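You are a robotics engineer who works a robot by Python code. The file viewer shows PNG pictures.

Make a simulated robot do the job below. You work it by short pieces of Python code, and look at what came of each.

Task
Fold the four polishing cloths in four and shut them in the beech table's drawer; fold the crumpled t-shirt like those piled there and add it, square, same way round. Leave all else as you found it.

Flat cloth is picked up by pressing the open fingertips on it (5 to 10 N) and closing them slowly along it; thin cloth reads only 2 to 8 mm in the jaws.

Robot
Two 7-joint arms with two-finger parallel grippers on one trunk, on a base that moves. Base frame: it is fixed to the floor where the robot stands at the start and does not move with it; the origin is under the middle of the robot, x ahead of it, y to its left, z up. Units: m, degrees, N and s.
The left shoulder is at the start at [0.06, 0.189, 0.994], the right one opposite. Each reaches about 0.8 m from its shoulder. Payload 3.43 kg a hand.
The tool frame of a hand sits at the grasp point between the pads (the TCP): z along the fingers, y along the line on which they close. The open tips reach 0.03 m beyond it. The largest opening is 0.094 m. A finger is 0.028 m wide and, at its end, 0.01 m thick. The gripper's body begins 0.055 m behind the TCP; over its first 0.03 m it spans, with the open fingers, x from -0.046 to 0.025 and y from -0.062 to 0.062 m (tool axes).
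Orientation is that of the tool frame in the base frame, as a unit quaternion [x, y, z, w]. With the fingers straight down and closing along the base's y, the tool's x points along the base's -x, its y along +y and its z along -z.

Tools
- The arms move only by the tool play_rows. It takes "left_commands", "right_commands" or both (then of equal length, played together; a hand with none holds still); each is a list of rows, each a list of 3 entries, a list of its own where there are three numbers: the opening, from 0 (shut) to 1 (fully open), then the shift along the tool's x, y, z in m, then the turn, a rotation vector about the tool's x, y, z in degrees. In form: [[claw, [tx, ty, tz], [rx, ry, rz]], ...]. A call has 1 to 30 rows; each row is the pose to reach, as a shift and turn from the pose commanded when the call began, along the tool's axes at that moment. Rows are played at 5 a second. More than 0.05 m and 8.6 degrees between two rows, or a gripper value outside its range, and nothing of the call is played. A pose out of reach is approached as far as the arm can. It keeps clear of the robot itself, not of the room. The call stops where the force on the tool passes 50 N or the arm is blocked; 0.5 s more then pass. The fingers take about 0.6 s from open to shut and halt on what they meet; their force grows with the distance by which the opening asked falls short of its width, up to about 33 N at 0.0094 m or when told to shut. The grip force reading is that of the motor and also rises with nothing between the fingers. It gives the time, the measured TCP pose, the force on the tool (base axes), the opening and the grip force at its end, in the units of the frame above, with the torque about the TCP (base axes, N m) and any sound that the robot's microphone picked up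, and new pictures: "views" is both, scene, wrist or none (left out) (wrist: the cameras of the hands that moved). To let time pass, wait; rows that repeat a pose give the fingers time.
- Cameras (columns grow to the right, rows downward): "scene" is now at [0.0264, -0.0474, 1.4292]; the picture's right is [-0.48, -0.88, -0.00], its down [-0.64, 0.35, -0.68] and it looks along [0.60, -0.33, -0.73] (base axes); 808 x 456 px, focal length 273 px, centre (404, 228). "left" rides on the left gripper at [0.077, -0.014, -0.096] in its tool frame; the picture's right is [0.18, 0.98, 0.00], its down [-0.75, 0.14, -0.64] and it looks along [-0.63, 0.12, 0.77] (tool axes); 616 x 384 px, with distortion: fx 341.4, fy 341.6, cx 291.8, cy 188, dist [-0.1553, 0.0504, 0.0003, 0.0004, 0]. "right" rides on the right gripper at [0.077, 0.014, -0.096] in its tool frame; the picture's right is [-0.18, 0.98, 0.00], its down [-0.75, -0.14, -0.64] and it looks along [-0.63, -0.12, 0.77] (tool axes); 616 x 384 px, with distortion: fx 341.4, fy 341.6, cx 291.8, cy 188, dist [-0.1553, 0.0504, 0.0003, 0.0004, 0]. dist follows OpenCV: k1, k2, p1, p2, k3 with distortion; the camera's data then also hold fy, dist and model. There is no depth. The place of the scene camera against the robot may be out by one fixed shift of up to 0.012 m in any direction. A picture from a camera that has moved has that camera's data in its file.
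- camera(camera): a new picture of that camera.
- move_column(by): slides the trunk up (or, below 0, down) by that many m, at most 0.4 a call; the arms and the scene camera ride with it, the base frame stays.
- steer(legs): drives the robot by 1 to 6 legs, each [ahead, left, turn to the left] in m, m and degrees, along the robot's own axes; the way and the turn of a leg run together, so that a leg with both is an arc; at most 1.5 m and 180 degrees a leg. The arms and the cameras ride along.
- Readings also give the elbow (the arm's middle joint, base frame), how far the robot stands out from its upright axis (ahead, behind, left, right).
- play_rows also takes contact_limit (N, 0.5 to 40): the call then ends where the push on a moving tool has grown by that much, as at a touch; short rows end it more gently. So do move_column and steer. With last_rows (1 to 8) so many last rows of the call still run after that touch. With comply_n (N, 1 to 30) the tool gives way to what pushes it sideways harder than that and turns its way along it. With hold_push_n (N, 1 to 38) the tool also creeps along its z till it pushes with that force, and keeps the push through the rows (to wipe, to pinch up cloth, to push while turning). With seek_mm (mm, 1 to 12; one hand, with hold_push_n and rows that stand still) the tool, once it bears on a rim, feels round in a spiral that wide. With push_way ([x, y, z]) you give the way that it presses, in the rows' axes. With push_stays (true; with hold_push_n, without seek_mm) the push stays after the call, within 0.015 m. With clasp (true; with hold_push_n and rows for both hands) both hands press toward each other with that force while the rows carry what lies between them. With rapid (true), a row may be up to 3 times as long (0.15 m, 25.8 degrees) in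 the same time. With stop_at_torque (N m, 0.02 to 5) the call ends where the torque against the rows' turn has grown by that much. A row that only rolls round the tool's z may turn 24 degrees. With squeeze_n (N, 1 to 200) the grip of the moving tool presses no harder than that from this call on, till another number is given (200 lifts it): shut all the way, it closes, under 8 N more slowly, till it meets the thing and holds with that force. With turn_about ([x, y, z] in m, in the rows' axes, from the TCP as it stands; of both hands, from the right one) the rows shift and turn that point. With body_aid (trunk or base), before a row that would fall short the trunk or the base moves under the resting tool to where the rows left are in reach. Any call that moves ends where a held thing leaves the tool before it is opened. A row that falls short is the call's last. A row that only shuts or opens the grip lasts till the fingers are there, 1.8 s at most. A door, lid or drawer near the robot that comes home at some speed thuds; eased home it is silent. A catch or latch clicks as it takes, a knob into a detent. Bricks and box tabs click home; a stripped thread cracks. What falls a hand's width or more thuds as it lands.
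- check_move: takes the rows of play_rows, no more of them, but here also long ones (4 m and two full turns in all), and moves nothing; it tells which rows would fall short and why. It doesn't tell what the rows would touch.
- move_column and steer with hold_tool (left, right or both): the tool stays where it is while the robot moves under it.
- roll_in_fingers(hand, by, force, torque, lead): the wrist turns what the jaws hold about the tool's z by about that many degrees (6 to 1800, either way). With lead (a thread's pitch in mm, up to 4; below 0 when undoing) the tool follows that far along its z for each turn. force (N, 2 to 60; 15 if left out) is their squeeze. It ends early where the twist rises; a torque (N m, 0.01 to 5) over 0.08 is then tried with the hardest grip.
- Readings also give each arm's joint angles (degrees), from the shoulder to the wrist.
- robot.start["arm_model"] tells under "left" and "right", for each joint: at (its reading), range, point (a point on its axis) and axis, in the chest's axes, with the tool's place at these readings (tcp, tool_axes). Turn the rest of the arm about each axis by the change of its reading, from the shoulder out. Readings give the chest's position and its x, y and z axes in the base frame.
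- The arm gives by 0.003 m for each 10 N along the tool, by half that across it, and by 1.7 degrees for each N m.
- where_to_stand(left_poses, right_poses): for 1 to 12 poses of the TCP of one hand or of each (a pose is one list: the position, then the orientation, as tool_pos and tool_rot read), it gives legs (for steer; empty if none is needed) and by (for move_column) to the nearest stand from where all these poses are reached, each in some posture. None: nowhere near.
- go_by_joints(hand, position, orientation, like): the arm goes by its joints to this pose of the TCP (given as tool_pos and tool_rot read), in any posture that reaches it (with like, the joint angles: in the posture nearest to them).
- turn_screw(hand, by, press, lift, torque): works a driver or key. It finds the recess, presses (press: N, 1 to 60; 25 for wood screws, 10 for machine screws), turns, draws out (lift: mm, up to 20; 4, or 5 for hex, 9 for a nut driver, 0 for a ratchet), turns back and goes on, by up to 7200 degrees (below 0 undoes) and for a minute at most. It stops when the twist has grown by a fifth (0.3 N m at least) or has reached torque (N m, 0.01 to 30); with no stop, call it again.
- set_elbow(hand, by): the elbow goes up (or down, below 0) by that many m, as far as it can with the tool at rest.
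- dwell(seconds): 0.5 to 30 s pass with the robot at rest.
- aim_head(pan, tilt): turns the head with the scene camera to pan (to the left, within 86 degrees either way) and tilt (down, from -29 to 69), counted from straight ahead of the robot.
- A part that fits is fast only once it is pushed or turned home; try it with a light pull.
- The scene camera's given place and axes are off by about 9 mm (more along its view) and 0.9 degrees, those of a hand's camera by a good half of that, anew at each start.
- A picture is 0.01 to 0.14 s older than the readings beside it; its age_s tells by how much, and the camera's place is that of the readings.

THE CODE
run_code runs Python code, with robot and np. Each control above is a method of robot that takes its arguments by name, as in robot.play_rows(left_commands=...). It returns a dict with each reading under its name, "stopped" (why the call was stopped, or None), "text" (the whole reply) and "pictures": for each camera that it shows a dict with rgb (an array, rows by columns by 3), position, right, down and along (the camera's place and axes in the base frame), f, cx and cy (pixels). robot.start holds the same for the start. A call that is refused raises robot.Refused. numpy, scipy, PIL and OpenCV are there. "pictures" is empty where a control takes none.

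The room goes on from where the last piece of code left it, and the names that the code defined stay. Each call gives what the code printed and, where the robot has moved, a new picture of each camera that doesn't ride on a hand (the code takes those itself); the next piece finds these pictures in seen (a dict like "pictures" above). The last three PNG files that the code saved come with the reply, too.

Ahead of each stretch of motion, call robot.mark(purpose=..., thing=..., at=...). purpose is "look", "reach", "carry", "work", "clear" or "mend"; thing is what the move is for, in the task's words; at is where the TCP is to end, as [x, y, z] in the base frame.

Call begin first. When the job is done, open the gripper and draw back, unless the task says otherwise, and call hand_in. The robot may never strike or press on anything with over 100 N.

Request:
begin()

```text
The code runs in /workdir/runs/start0.
t: 0.0
left_tool_pos: [0.4115, -0.0501, 0.9212]
left_tool_rot: [-0.003, 1.0, -0.002, 0.001]
left_wrist_force: [0.0, 0.0, 0.0]
left_torque: [0.0, 0.0, 0.0]
left_width: 0.0941
left_finger_force: 0.1
left_joint angles: [-34.1, 23.6, 10.3, 90.8, 0.2, 55.1, 34.3]
left_elbow: [0.2101, 0.087, 1.2521]
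right_tool_pos: [0.2561, -0.3244, 0.9118]
right_tool_rot: [0.003, 1.0, -0.003, -0.001]
right_wrist_force: [0.0, 0.0, 0.0]
right_torque: [0.0, 0.0, 0.0]
right_width: 0.0941
right_finger_force: 0.0
right_joint angles: [34.3, -5.6, 12.8, 133.6, -0.5, 39.0, -33.7]
right_elbow: [0.0921, -0.211, 1.3062]
trunk travel left (down, up): [-0.566, 0.424]
robot x, y, heading: [-0.0011, 0.0036, -0.1]
stands out: [0.46, 0.23, 0.28, 0.38]
chest position: [0.0009, -0.0009, 0.994]
chest axes: [[1.0, 0.0, -0.0009], [0.0, 1.0, 0.0009], [0.0009, -0.0009, 1.0]]
head pan, tilt: [-28.5, 46.8]
at 0 s; pictures: scene
```

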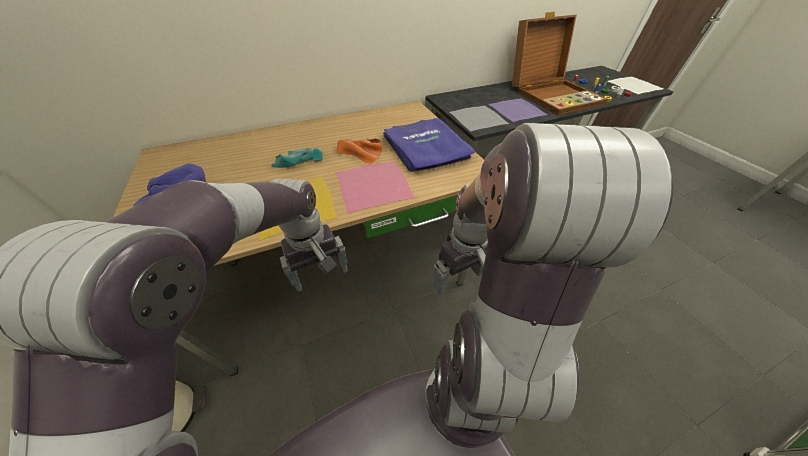

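```python
import numpy as np, cv2
from PIL import Image
print(robot.start.keys())
print(robot.start['text'])
print(robot.start['arm_model'])
p=robot.start['pictures']['scene']
print({k:v for k,v in p.items() if k!='rgb'})
def save(p,name,scale=2,crop=None):
    im=p['rgb'] if isinstance(p,dict) else p
    if crop is not None:
        x0,y0,x1,y1=crop; im=im[y0:y1,x0:x1]
    im=cv2.resize(im,None,fx=scale,fy=scale,interpolation=cv2.INTER_CUBIC)
    Image.fromarray(im).save(name)
save(p,'s0.png',3,(80,0,680,300))
l=robot.camera(camera='left'); r=robot.camera(camera='right')
save(l['pictures']['left'],'l0.png',1.5); save(r['pictures']['right'],'r0.png',1.5)
print({k:v for k,v in l['pictures']['left'].items() if k!='rgb'})
```

```text
dict_keys(['stopped', 'text', 't', 'left_tool_pos', 'left_tool_rot', 'left_wrist_force', 'left_torque', 'left_width', 'left_finger_force', 'left_joint angles', 'left_elbow', 'right_tool_pos', 'right_tool_rot', 'right_wrist_force', 'right_torque', 'right_width', 'right_finger_force', 'right_joint angles', 'right_elbow', 'trunk travel left (down, up)', 'robot x, y, heading', 'stands out', 'chest position', 'chest axes', 'head pan, tilt', 'pictures', 'arm_model'])
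t: 0.0
left_tool_pos: [0.4115, -0.0501, 0.9212]
left_tool_rot: [-0.003, 1.0, -0.002, 0.001]
left_wrist_force: [0.0, 0.0, 0.0]
left_torque: [0.0, 0.0, 0.0]
left_width: 0.0941
left_finger_force: 0.1
left_joint angles: [-34.1, 23.6, 10.3, 90.8, 0.2, 55.1, 34.3]
left_elbow: [0.2101, 0.087, 1.2521]
right_tool_pos: [0.2561, -0.3244, 0.9118]
right_tool_rot: [0.003, 1.0, -0.003, -0.001]
right_wrist_force: [0.0, 0.0, 0.0]
right_torque: [0.0, 0.0, 0.0]
right_width: 0.0941
right_finger_force: 0.0
right_joint angles: [34.3, -5.6, 12.8, 133.6, -0.5, 39.0, -33.7]
right_elbow: [0.0921, -0.211, 1.3062]
trunk travel left (down, up): [-0.566, 0.424]
robot x, y, heading: [-0.0011, 0.0036, -0.1]
stands out: [0.46, 0.23, 0.28, 0.38]
chest position: [0.0009, -0.0009, 0.994]
chest axes: [[1.0, 0.0, -0.0009], [0.0, 1.0, 0.0009], [0.0009, -0.0009, 1.0]]
head pan, tilt: [-28.5, 46.8]
{'left': {'at': [-34.12, 23.62, 10.25, 90.81, 0.19, 55.08, 34.29], 'range': [[-129.0, 129.0], [-18.0, 155.0], [-26.0, 95.0], [2.0, 147.0], [-164.0, 164.0], [-115.0, 55.0], [-172.0, 172.0]], 'point': [[0.0592, 0.1897, -0.0997], [0.0591, 0.1898, 0.0003], [0.1116, 0.1542, 0.1458], [0.2086, 0.0886, 0.2585], [0.2839, 0.0375, 0.2378], [0.4092, -0.0474, 0.1334], [0.4094, -0.0478, 0.0634]], 'axis': [[-0.0009, 0.0009, 1.0], [0.5609, 0.8279, -0.0003], [0.5609, 0.8279, -0.0003], [0.5609, 0.8279, -0.0003], [-0.6813, 0.4617, 0.568], [0.5593, 0.8289, -0.0029], [-0.0029, 0.0055, 1.0]], 'slides': [False, False, False, False, False, False, False], 'tcp': [0.4098, -0.0485, -0.0716], 'tool_axes': [[-1.0, -0.0048, -0.0028], [-0.0048, 1.0, -0.0055], [0.0029, -0.0055, -1.0]]}, 'right': {'at': [34.34, -5.58, 12.84, 133.56, -0.46, 39.04, -33.66], 'range': [[-129.0, 129.0], [-18.0, 155.0], [-26.0, 95.0], [2.0, 147.0], [-164.0, 164.0], [-115.0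, 55.0], [-172.0, 172.0]], 'point': [[0.0592, -0.188, -0.0994], [0.0591, -0.1879, 0.0006], [0.0462, -0.179, 0.1586], [0.0911, -0.2096, 0.3118], [0.1585, -0.2557, 0.2667], [0.2545, -0.3214, 0.1243], [0.2545, -0.3218, 0.0543]], 'axis': [[0.0009, -0.0009, -1.0], [0.5641, 0.8257, -0.0003], [0.5641, 0.8257, -0.0003], [0.5641, 0.8257, -0.0003], [0.5223, -0.3571, -0.7744], [0.559, 0.8292, -0.0053], [0.0001, -0.0065, -1.0]], 'slides': [False, False, False, False, False, False, False], 'tcp': [0.2545, -0.3227, -0.0807], 'tool_axes': [[-1.0, 0.0056, -0.0001], [0.0056, 1.0, -0.0065], [0.0001, -0.0065, -1.0]]}}
{'position': array([ 0.0264, -0.0474,  1.4292]), 'right': array([-4.765e-01, -8.792e-01, -4.000e-04]), 'down': array([-0.6415,  0.348 , -0.6836]), 'along': array([ 0.6012, -0.3255, -0.7298]), 'f': 272.7, 'cx': 404.0, 'cy': 228.0, 'age_s': 0.111}
{'position': array([ 0.335 , -0.0644,  1.0167]), 'right': array([-0.1891,  0.9819, -0.0035]), 'down': array([0.7525, 0.1473, 0.642 ]), 'along': array([ 0.6309,  0.1188, -0.7667]), 'f': 341.4, 'cx': 291.8, 'cy': 188.0, 'fy': 341.6, 'dist': array([-0.1553,  0.0504,  0.0003,  0.0004,  0.    ]), 'model': 'radial', 'age_s': 0.12}
at 0 s; pictures: s0.png, l0.png, r0.png
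```

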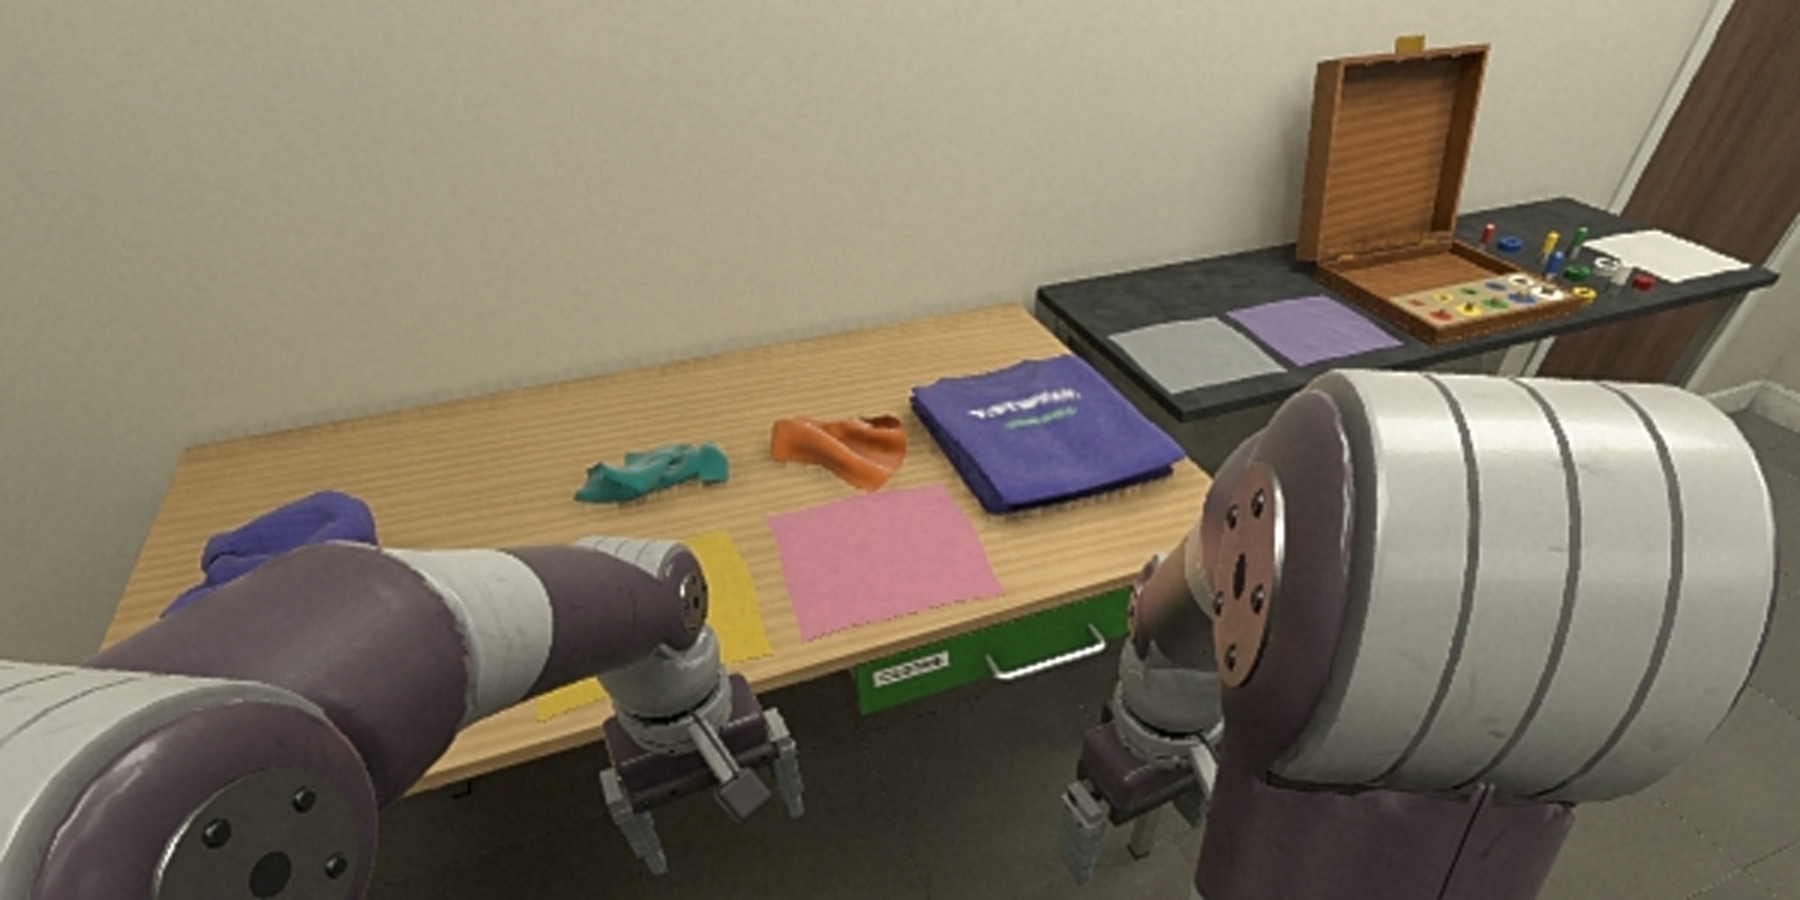

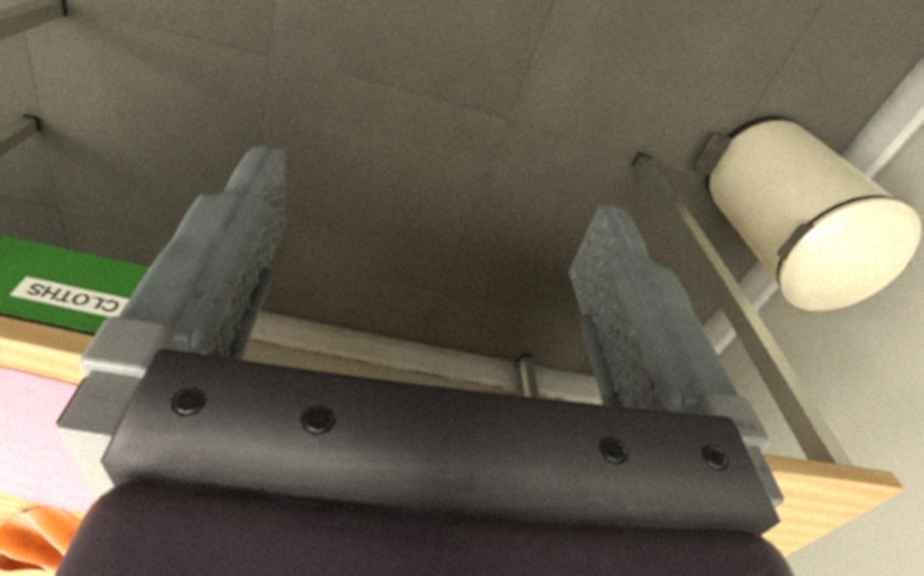

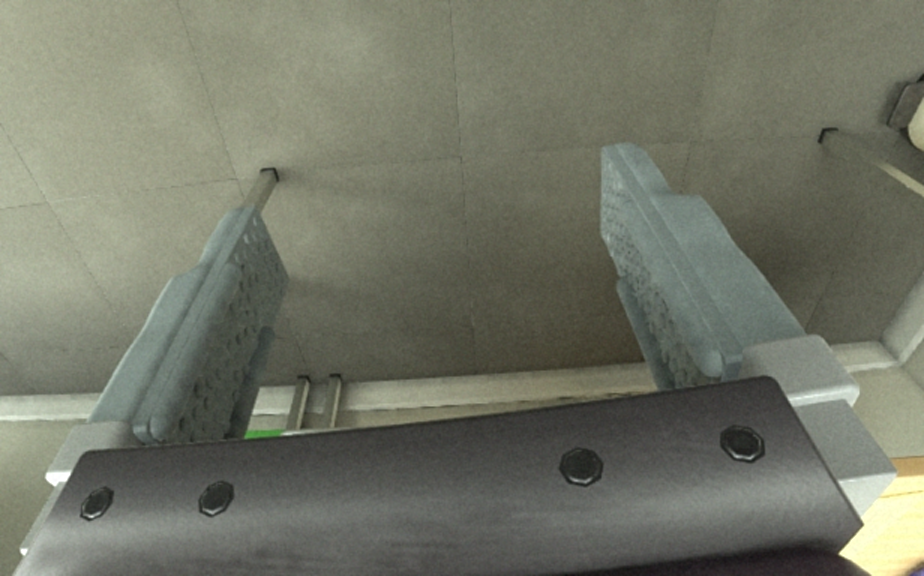

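```python
from scipy.spatial.transform import Rotation as Rot
PICS={}
PICS['s0']=robot.start['pictures']['scene']
PICS['l0']=l['pictures']['left'];PICS['r0']=r['pictures']['right']
def ray(p,u,v):
    x=(u-p['cx'])/p['f']; y=(v-p['cy'])/p.get('fy',p['f'])
    if 'dist' in p:
        K=np.array([[p['f'],0,p['cx']],[0,p['fy'],p['cy']],[0,0,1]])
        x,y=cv2.undistortPointsIter(np.array([[[u,v]]],float),K,np.array(p['dist']),None,None,(3,50,1e-9))[0,0]
    d=np.array(p['along'])+x*np.array(p['right'])+y*np.array(p['down'])
    return np.array(p['position']),d/np.linalg.norm(d)
def onz(p,u,v,z):
    o,d=ray(p,u,v); return o+d*(z-o[2])/d[2]
def proj(p,P):
    P=np.asarray(P,float)-np.array(p['position'])
    x=P@np.array(p['right']);y=P@np.array(p['down']);z=P@np.array(p['along'])
    x=x/z;y=y/z
    if 'dist' in p:
        k1,k2,p1,p2,k3=p['dist']; r2=x*x+y*y; s=1+k1*r2+k2*r2*r2
        x,y=x*s+2*p1*x*y+p2*(r2+2*x*x),y*s+p1*(r2+2*y*y)+2*p2*x*y
    return np.stack([p['cx']+p['f']*x,p['cy']+p.get('fy',p['f'])*y],-1)
def tri(obs):
    A=np.zeros((3,3));b=np.zeros(3)
    for p,u,v in obs:
        o,d=ray(p,u,v);M=np.eye(3)-np.outer(d,d);A+=M;b+=M@o
    X=np.linalg.solve(A,b)
    return X,[np.round(proj(p,X)-[u,v],1) for p,u,v in obs]
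np.set_printoptions(precision=4,suppress=True,linewidth=150)
robot.mark(purpose="look",thing="beech table with cloths and t-shirts",at=[0.4115,-0.0501,0.9212])
r=robot.aim_head(pan=5,tilt=42)
PICS['s1']=r['pictures']['scene']
print(r['text'])
save(PICS['s1'],'s1.png',2)
```

```text
t: 1.4
left_tool_pos: [0.4114, -0.0505, 0.9214]
left_tool_rot: [-0.003, 1.0, -0.002, 0.0]
left_wrist_force: [0.0, 0.0, -0.2]
left_torque: [0.0, 0.01, 0.0]
left_width: 0.0941
left_finger_force: 0.0
left_joint angles: [-34.2, 23.7, 10.2, 90.7, 0.2, 55.2, 34.4]
left_elbow: [0.2101, 0.087, 1.2521]
right_tool_pos: [0.2562, -0.3244, 0.9119]
right_tool_rot: [0.003, 1.0, -0.002, -0.001]
right_wrist_force: [0.3, 0.2, -0.1]
right_torque: [-0.02, 0.03, 0.0]
right_width: 0.0941
right_finger_force: 0.1
right_joint angles: [34.3, -5.5, 12.8, 133.5, -0.4, 39.1, -33.7]
right_elbow: [0.092, -0.2107, 1.3048]
trunk travel left (down, up): [-0.566, 0.424]
robot x, y, heading: [-0.0011, 0.0036, -0.1]
stands out: [0.46, 0.23, 0.28, 0.38]
chest position: [0.0009, -0.0009, 0.994]
chest axes: [[1.0, 0.0, -0.0009], [0.0, 1.0, 0.0009], [0.0009, -0.0009, 1.0]]
head pan, tilt: [4.9, 42.0]
at 1 s; pictures: scene, s1.png
```

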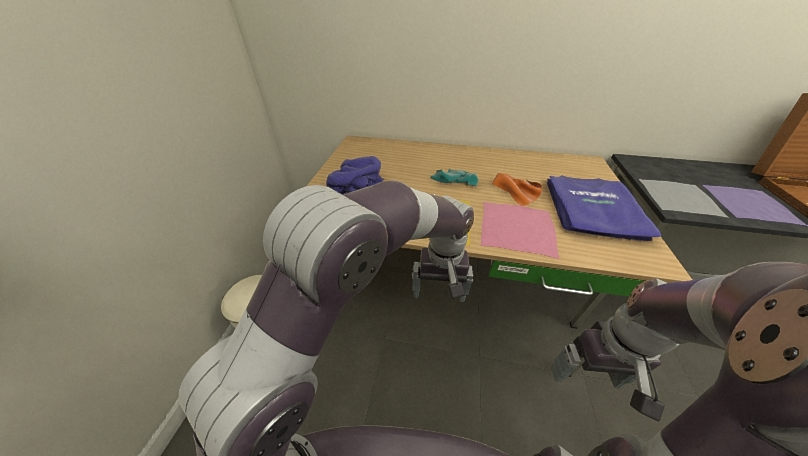

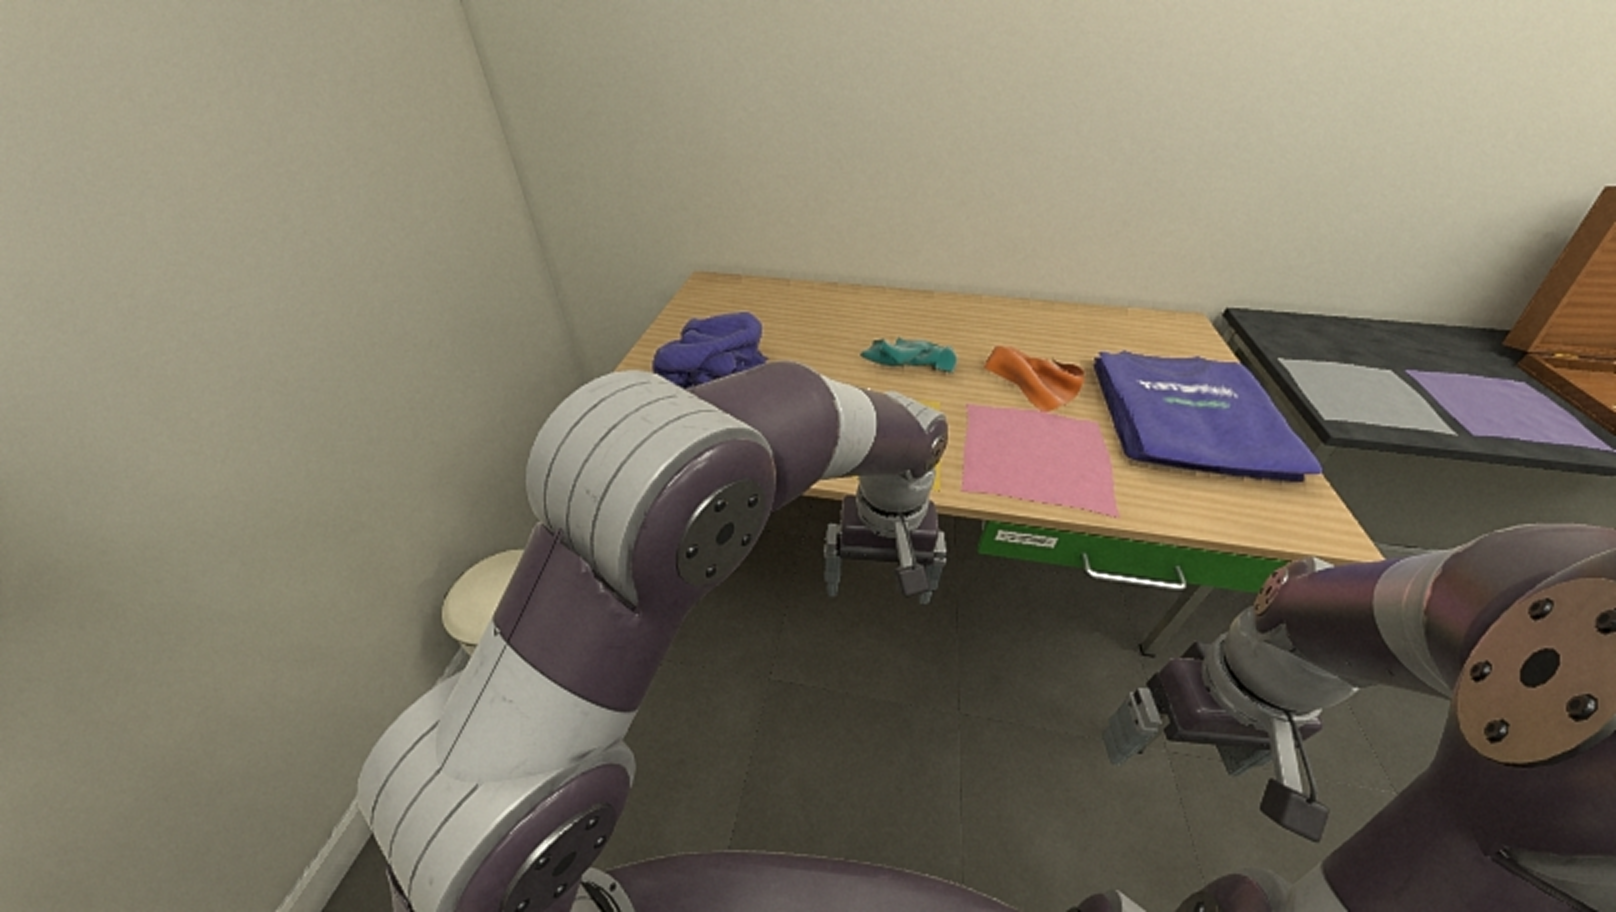

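```python
s0,s1,l0=PICS['s0'],PICS['s1'],PICS['l0']
for z in [0.7,0.75,0.8,0.85]:
    print(z,'front edge s1',onz(s1,690,280,z),onz(s1,470,253,z),'l0',onz(l0,600,323,z),onz(l0,10,223,z))
print(tri([(l0,10/1.5,294/1.5),(s1,1058/2,538/2)]))
print(tri([(l0,28/1.5,276/1.5),(s1,1055/2,548/2)]))
def topdown(p,z,x0,x1,y0,y1,res=0.001,grid=0.05,name=None,marks=()):
    xs=np.arange(x1,x0,-res); ys=np.arange(y1,y0,-res)
    X,Y=np.meshgrid(xs,ys,indexing='ij')
    P=np.stack([X,Y,np.full_like(X,z)],-1)
    uv=proj(p,P).astype(np.float32)
    depth=(P-np.array(p['position']))@np.array(p['along'])
    uv[depth<0.01]=-10
    im=cv2.remap(p['rgb'],uv[...,0],uv[...,1],cv2.INTER_CUBIC)
    raw=im.copy()
    if grid:
        ov=im.copy()
        for x in np.arange(np.ceil(x0/grid)*grid,x1,grid):
            i=int(round((x1-x)/res)); cv2.line(ov,(0,i),(ov.shape[1],i),(255,255,255),1)
        for y in np.arange(np.ceil(y0/grid)*grid,y1,grid):
            j=int(round((y1-y)/res)); cv2.line(ov,(j,0),(j,ov.shape[0]),(255,255,255),1)
        im=cv2.addWeighted(ov,0.25,im,0.75,0)
        for x in np.arange(np.ceil(x0/grid)*grid,x1,grid):
            i=int(round((x1-x)/res)); cv2.putText(im,'%.2f'%x,(2,i+4),0,0.42,(0,0,0),3);cv2.putText(im,'%.2f'%x,(2,i+4),0,0.42,(255,255,0),1)
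        for y in np.arange(np.ceil(y0/grid)*grid,y1,grid):
            j=int(round((y1-y)/res)); cv2.putText(im,'%.2f'%y,(j-18,12),0,0.42,(0,0,0),3);cv2.putText(im,'%.2f'%y,(j-18,12),0,0.42,(255,255,0),1)
    for m in marks:
        cv2.drawMarker(im,(int(round((y1-m[1])/res)),int(round((x1-m[0])/res))),(255,0,0),cv2.MARKER_CROSS,12,1)
    if name: Image.fromarray(im).save(name)
    return raw
```

```text
0.7 front edge s1 [ 0.6818 -0.8927  0.7   ] [ 0.7428 -0.1741  0.7   ] l0 [0.841  0.7101 0.7   ] [ 0.7424 -0.4135  0.7   ]
0.75 front edge s1 [ 0.6385 -0.8317  0.75  ] [ 0.6953 -0.1618  0.75  ] l0 [0.7611 0.5878 0.75  ] [ 0.6781 -0.3584  0.75  ]
0.8 front edge s1 [ 0.5952 -0.7707  0.8   ] [ 0.6479 -0.1495  0.8   ] l0 [0.6812 0.4656 0.8   ] [ 0.6137 -0.3032  0.8   ]
0.85 front edge s1 [ 0.5519 -0.7097  0.85  ] [ 0.6005 -0.1372  0.85  ] l0 [0.6013 0.3433 0.85  ] [ 0.5494 -0.2481  0.85  ]
(array([ 0.6346, -0.3449,  0.7508]), [array([1.1, 3.6]), array([0.5, 1.3])])
(array([ 0.6372, -0.348 ,  0.7244]), [array([0.6, 2.4]), array([0.3, 0.9])])
at 1 s; pictures: none, as the robot has not moved
```

```python
_=topdown(s1,0.77,0.4,1.6,-1.4,0.8,res=0.0015,grid=0.1,name='t1.png')
_=topdown(s0,0.77,0.4,1.6,-1.4,0.8,res=0.0015,grid=0.1,name='t0.png')
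save(s0,'c0.png',6,(370,85,560,185))
```

```text
at 1 s; pictures: t1.png, t0.png, c0.png
```

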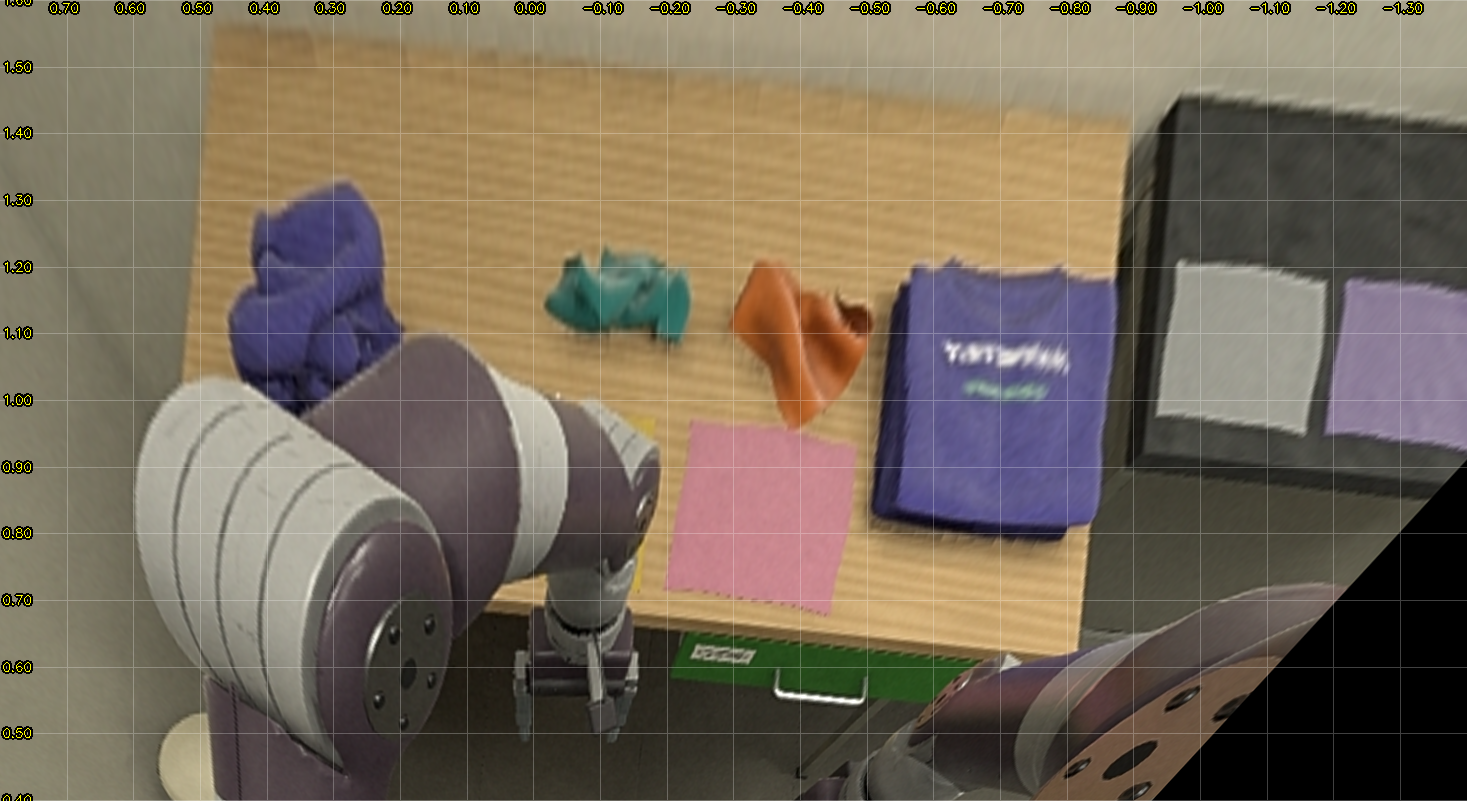

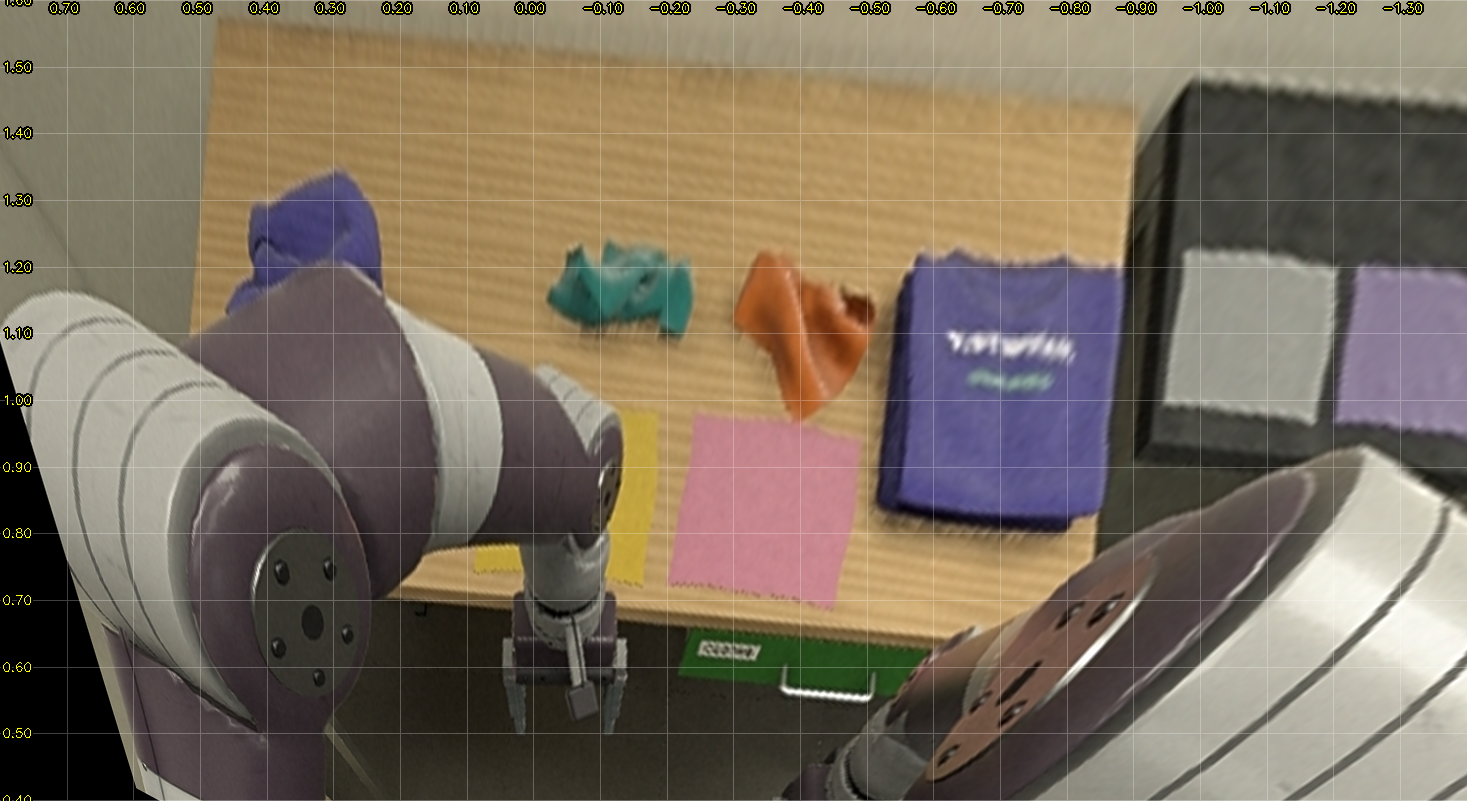

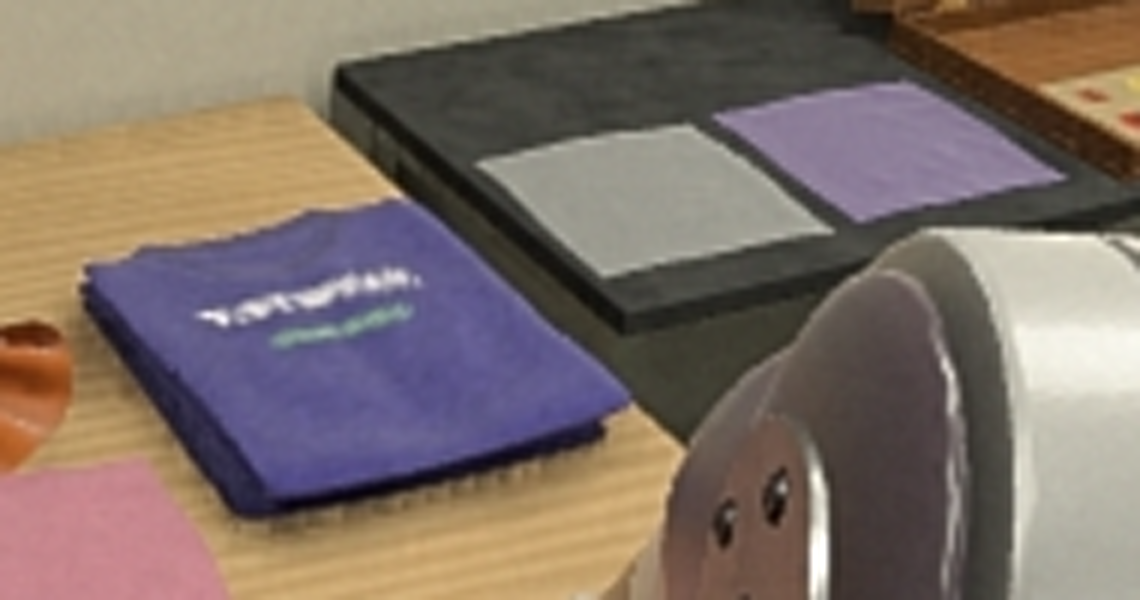

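```python
from scipy.optimize import least_squares
from scipy.spatial.transform import Slerp
AM=robot.start['arm_model']
def fk(h,q,full=False):
    m=AM[h]; T=np.eye(4); pts=[]
    for i in range(7):
        a=np.array(m['axis'][i]);a=a/np.linalg.norm(a);p=np.array(m['point'][i])
        pts.append(T[:3,:3]@p+T[:3,3])
        R=Rot.from_rotvec(a*np.radians(q[i]-m['at'][i])).as_matrix()
        Ti=np.eye(4);Ti[:3,:3]=R;Ti[:3,3]=p-R@p;T=T@Ti
    P=T[:3,:3]@np.array(m['tcp'])+T[:3,3]; R=T[:3,:3]@np.array(m['tool_axes']).T
    return (P,R,pts) if full else (P,R)
def ik(h,P,R,q0=None,w=0.0005):
    m=AM[h]; q0=np.array(m['at'] if q0 is None else q0,float); lo,hi=np.array(m['range']).T
    q0=np.clip(q0,lo+0.5,hi-0.5)
    def f(q):
        p,r_=fk(h,q)
        return np.r_[(p-P)*10,Rot.from_matrix(r_@R.T).as_rotvec()*2,w*np.radians(q-q0)]
    s=least_squares(f,q0,bounds=(lo,hi))
    p,r_=fk(h,s.x)
    return s.x,np.linalg.norm(p-P),np.degrees(Rot.from_matrix(r_@R.T).magnitude())
Rdown=np.diag([-1.,1,-1])
for dz in [-0.15,-0.2,-0.25,-0.3,-0.35,-0.4,-0.45,-0.5]:
    out=[]
    for tilt in [0,15,30,45]:
        R=Rot.from_euler('y',-tilt,degrees=True).as_matrix()@Rdown
        ok=[x for x in np.arange(0.15,0.85,0.02) if (lambda s:s[1]<0.002 and s[2]<1)(ik('left',np.array([x,0.15,dz]),R,[0,30,20,80,0,40,0]))]
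        out.append((tilt,round(min(ok),2),round(max(ok),2)) if ok else None)
    print(dz,out)
```

```text
-0.15 [(0, np.float64(0.21), np.float64(0.57)), (15, np.float64(0.25), np.float64(0.67)), (30, np.float64(0.29), np.float64(0.75)), (45, np.float64(0.31), np.float64(0.79))]
-0.2 [(0, np.float64(0.17), np.float64(0.59)), (15, np.float64(0.21), np.float64(0.69)), (30, np.float64(0.23), np.float64(0.75)), (45, np.float64(0.17), np.float64(0.79))]
-0.25 [(0, np.float64(0.15), np.float64(0.61)), (15, np.float64(0.15), np.float64(0.69)), (30, np.float64(0.15), np.float64(0.75)), (45, np.float64(0.15), np.float64(0.79))]
-0.3 [(0, np.float64(0.15), np.float64(0.61)), (15, np.float64(0.15), np.float64(0.69)), (30, np.float64(0.15), np.float64(0.73)), (45, np.float64(0.15), np.float64(0.77))]
-0.35 [(0, np.float64(0.15), np.float64(0.61)), (15, np.float64(0.15), np.float64(0.67)), (30, np.float64(0.15), np.float64(0.73)), (45, np.float64(0.15), np.float64(0.75))]
-0.4 [(0, np.float64(0.15), np.float64(0.61)), (15, np.float64(0.15), np.float64(0.67)), (30, np.float64(0.15), np.float64(0.71)), (45, np.float64(0.15), np.float64(0.73))]
-0.45 [(0, np.float64(0.15), np.float64(0.59)), (15, np.float64(0.15), np.float64(0.65)), (30, np.float64(0.15), np.float64(0.69)), (45, np.float64(0.15), np.float64(0.71))]
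-0.5 [(0, np.float64(0.15), np.float64(0.57)), (15, np.float64(0.15), np.float64(0.61)), (30, np.float64(0.15), np.float64(0.65)), (45, np.float64(0.15), np.float64(0.67))]
at 1 s; pictures: none, as the robot has not moved
```

```python
LAST={}
def upd(r):
    for k,v in r.items():
        if k not in('pictures','text'): LAST[k]=v
    return r
upd(r)
def pose(h): return np.array(LAST[h+'_tool_pos'],float),Rot.from_quat(LAST[h+'_tool_rot']).as_matrix()
CLAW={'left':1.0,'right':1.0}
def brief(r):
    s='t=%.1f stop=%s '%(r['t'],r['stopped'])
    for h in('left','right'):
        s+='\n %s p=%s F=%s w=%.4f g=%.1f q=%s'%(h,np.array(r[h+'_tool_pos']),r[h+'_wrist_force'],r[h+'_width'],r[h+'_finger_force'],r[h+'_joint angles'])
    known=('t:','left_','right_','trunk','robot x','stands','chest','head pan')
    ex=[x for x in r['text'].split('\n') if not x.startswith(known)]
    print(s,'\n base',r['robot x, y, heading'],'chest',r['chest position'],'out',r['stands out'],*ex)
def torows(h,traj,base=None):
    P0,R0=pose(h) if base is None else base
    return [[float(np.clip(c,0,1)),[float(a) for a in R0.T@(P-P0)],[float(a) for a in np.degrees(Rot.from_matrix(R0.T@R).as_rotvec())]] for P,R,c in traj]
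def interp(keys,n,ease=True):
    # keys: list of (P,R,claw) including the start; n samples spread by path length
    Ps=np.array([k[0] for k in keys]);Rs=Rot.from_matrix([k[1] for k in keys]);cs=np.array([k[2] for k in keys])
    d=[max(np.linalg.norm(Ps[i+1]-Ps[i])/0.05,np.degrees((Rs[i].inv()*Rs[i+1]).magnitude())/8.6,1e-3) for i in range(len(keys)-1)]
    s=np.r_[0,np.cumsum(d)];s=s/s[-1]
    t=np.arange(1,n+1)/n
    if ease: t=0.6*t+0.4*(3*t*t-2*t**3)
    t=np.clip(t,0,1);sl=Slerp(s,Rs)
    return [(np.array([np.interp(x,s,Ps[:,k]) for k in range(3)]),sl(x).as_matrix(),float(np.interp(x,s,cs))) for x in t]
def plen(keys):
    return sum(max(np.linalg.norm(keys[i+1][0]-keys[i][0])/0.05,np.degrees(Rot.from_matrix(keys[i][1].T@keys[i+1][1]).magnitude())/8.6) for i in range(len(keys)-1))
def play(tr,check=False,**kw):
    # tr: {hand: [(P,R,claw),...]}
    n=len(next(iter(tr.values()))); r=None
    if check:
        r=robot.check_move(**{h+'_commands':torows(h,t[:30] if n<=30 else [t[int(i)] for i in np.linspace(0,n-1,30)]) for h,t in tr.items()}); print(r['text']); return r
    views=kw.pop('views',None)
    for a in range(0,n,30):
        k=dict(kw)
        if views and a+30>=n: k['views']=views
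        r=upd(robot.play_rows(**{h+'_commands':torows(h,t[a:a+30]) for h,t in tr.items()},**k))
        for h,t in tr.items(): CLAW[h]=t[a:a+30][-1][2]
        if r['stopped']: break
    return r
def plan(left=None,right=None,speed=0.8,n=None,ease=True):
    K={h:[(*pose(h),CLAW[h])]+[(np.array(k[0],float),k[1],k[2]) for k in ks] for h,ks in(('left',left),('right',right)) if ks}
    if n is None: n=max(1,int(np.ceil(max(plen(k) for k in K.values())*(1.2 if ease else 1)/speed)))
    return {h:interp(k,n,ease) for h,k in K.items()}
def go(left=None,right=None,speed=0.8,n=None,ease=True,**kw):
    return play(plan(left,right,speed,n,ease),**kw)
TH=np.radians(-5.3)
def Rz(a): return Rot.from_euler('z',a,degrees=True).as_matrix()
def Ry(a): return Rot.from_euler('y',a,degrees=True).as_matrix()
def Rx(a): return Rot.from_euler('x',a,degrees=True).as_matrix()
RL=Rz(-90)@Rdown; RR=Rz(90)@Rdown
print(RL,RR)
_=go(left=[([0.36,0.36,0.92],RL,0.5)],right=[([0.36,-0.36,0.92],RR,0.5)],check=True)
```

```text
[[-0.  1.  0.]
 [ 1.  0.  0.]
 [ 0.  0. -1.]] [[-0. -1.  0.]
 [-1.  0.  0.]
 [ 0.  0. -1.]]
every row is in reach
at 1 s; pictures: scene
```

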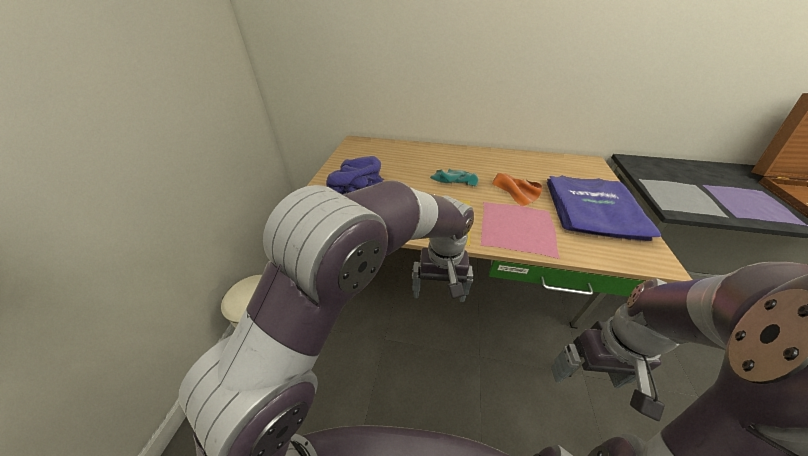

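```python
robot.mark(purpose="reach",thing="polishing cloths",at=[0.33,0.28,0.93])
r=upd(robot.move_column(by=0.10))
r=go(left=[([0.33,0.28,0.93],RL,0.5)],right=[([0.33,-0.28,0.93],RR,0.5)],views='both')
brief(r)
for k in r['pictures']: PICS[k[0]+'2']=r['pictures'][k]
save(PICS['l2'],'l.png',1.5);save(PICS['r2'],'r.png',1.5)
_=topdown(PICS['s2'],0.77,0.5,1.6,-1.0,0.7,res=0.0012,grid=0.1,name='t.png')
```

```text
t=7.5 stop=None 
 left p=[0.3297 0.2808 0.93  ] F=[0.1, 0.0, 0.1] w=0.0488 g=0.1 q=[18.9, 7.4, 26.1, 121.1, 0.1, 25.5, -108.8]
 right p=[ 0.3293 -0.2787  0.9323] F=[0.1, 0.2, 0.0] w=0.0488 g=0.0 q=[18.5, 9.8, 21.0, 124.5, -0.1, 24.4, -108.5] 
 base [-0.0011, 0.0036, -0.1] chest [0.0011, 0.0002, 1.0941] out [0.38, 0.23, 0.38, 0.38] left joints allow a turn about the tool's z of: [60.0, -280.0] right joints allow a turn about the tool's z of: [280.0, -60.0]
at 8 s; pictures: scene, l.png, r.png, t.png
```

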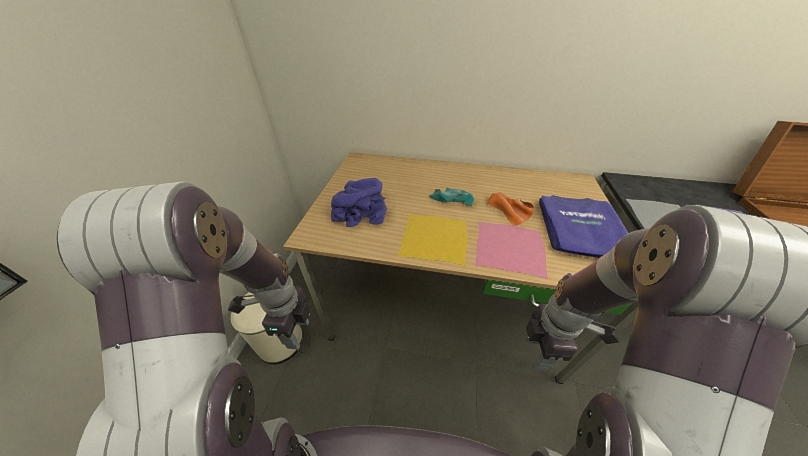

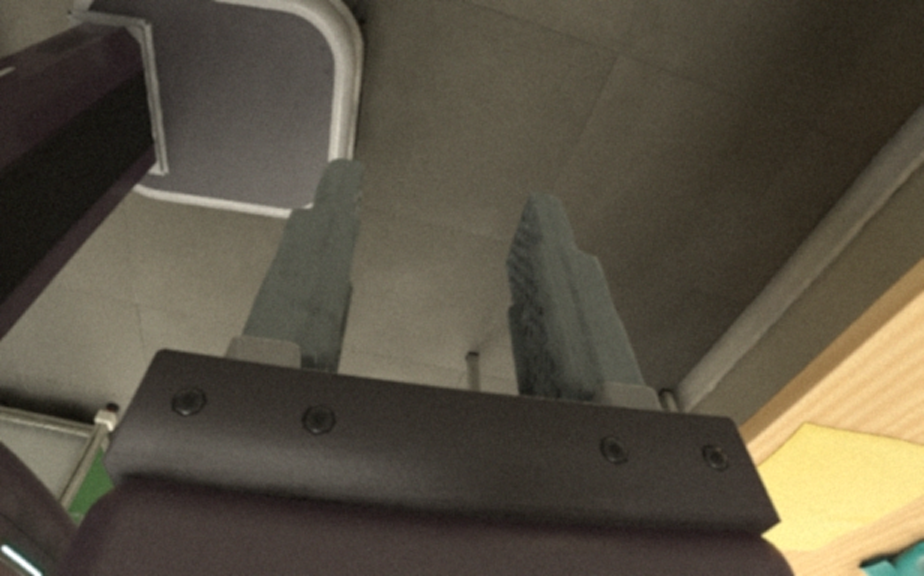

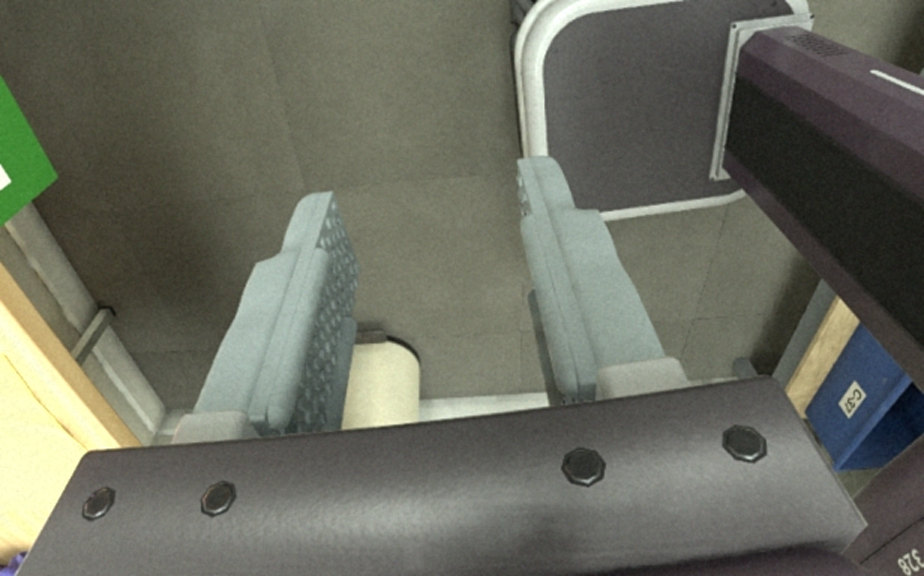

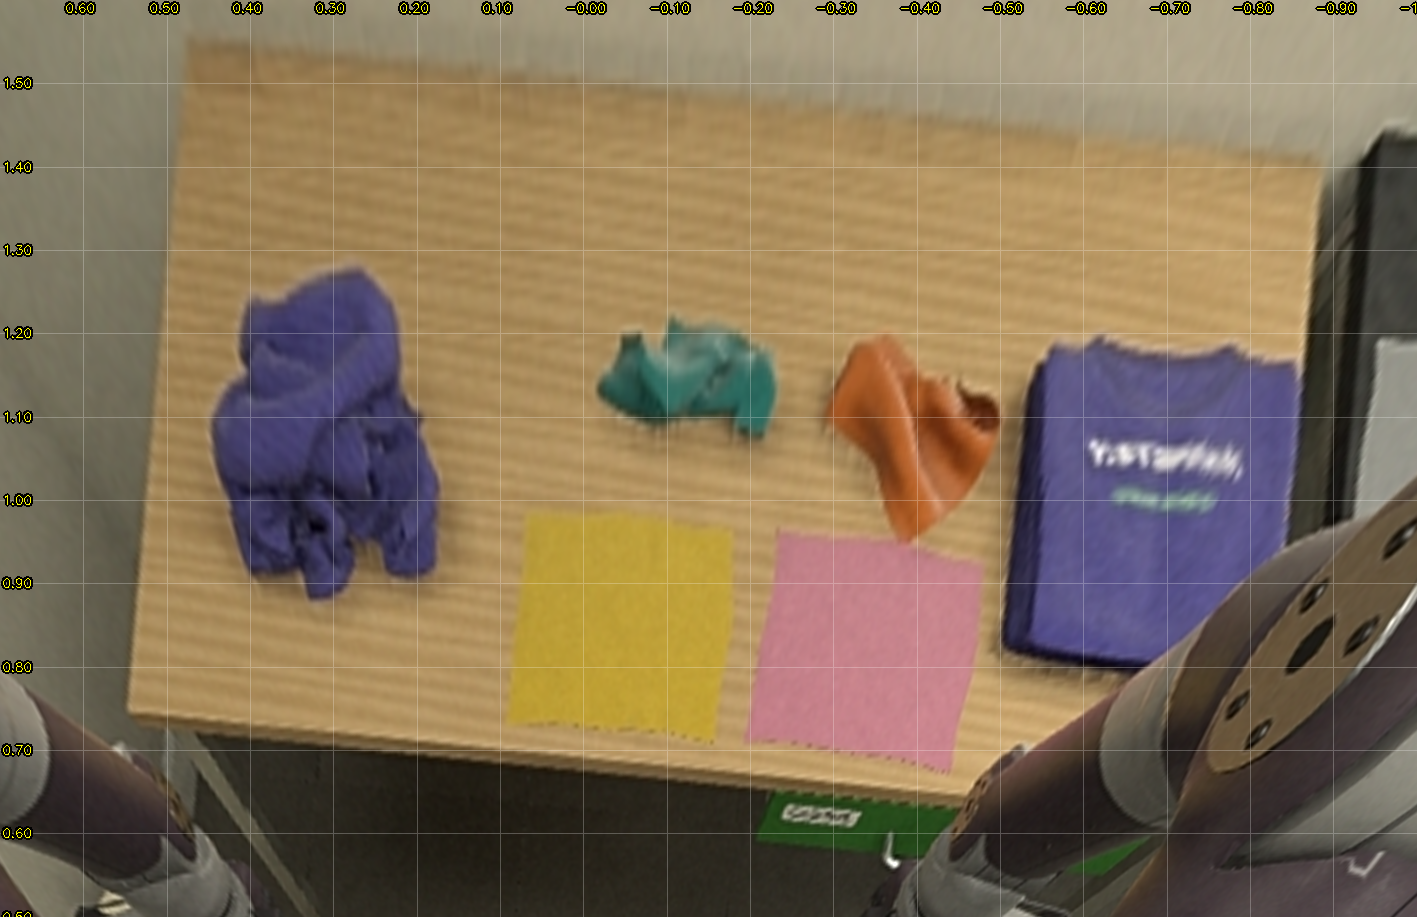

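```python
l2,r2,s2=PICS['l2'],PICS['r2'],PICS['s2']
k=1.5
print('collar LF',tri([(l2,150/k,22/k),(r2,712/k,178/k)]))
print('collar RF',tri([(l2,165/k,172/k),(r2,733/k,22/k)]))
for z in(0.2,0.25):print('base front',onz(l2,360/k,80/k,z),onz(r2,516/k,80/k,z))
# column front edge seen from right cam, intersect with plane y=-0.07 / +0.07
def onplane(p,u,v,n,c):
    o,d=ray(p,u,v);n=np.array(n,float);return o+d*(c-o@n)/(d@n)
for u,v in[(740,65),(924,290)]: print(onplane(r2,u/k,v/k,[0,1,0],-0.06))
for u,v in[(727,150),(924,405)]: print(onplane(r2,u/k,v/k,[0,1,0],0.06))
save(s2,'c.png',5,(270,140,620,310))
print('yellow NL',tri([(l2,803/k,423/k),(s2,400.5,256.5)]))
print(s2['position'],s1['position'])
```

```text
collar LF (array([-0.0772,  0.131 ,  0.2573]), [array([-2.2, -0. ]), array([-1.8, -0.2])])
collar RF (array([-0.0858, -0.1277,  0.2464]), [array([-0.7,  0. ]), array([-0.8,  0. ])])
base front [0.2394 0.0716 0.2   ] [ 0.2396 -0.0703  0.2   ]
base front [0.244  0.0889 0.25  ] [ 0.2441 -0.0875  0.25  ]
[-0.1082 -0.06    0.2462]
[-0.0124 -0.06    0.7619]
[-0.0818  0.06    0.2942]
[-0.0469  0.06    0.7886]
yellow NL (array([0.6926, 0.0751, 0.8004]), [array([7.6, 2.6]), array([0.8, 2.4])])
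[0.0432 0.0089 1.5378] [0.043  0.0075 1.4377]
at 8 s; pictures: c.png
```

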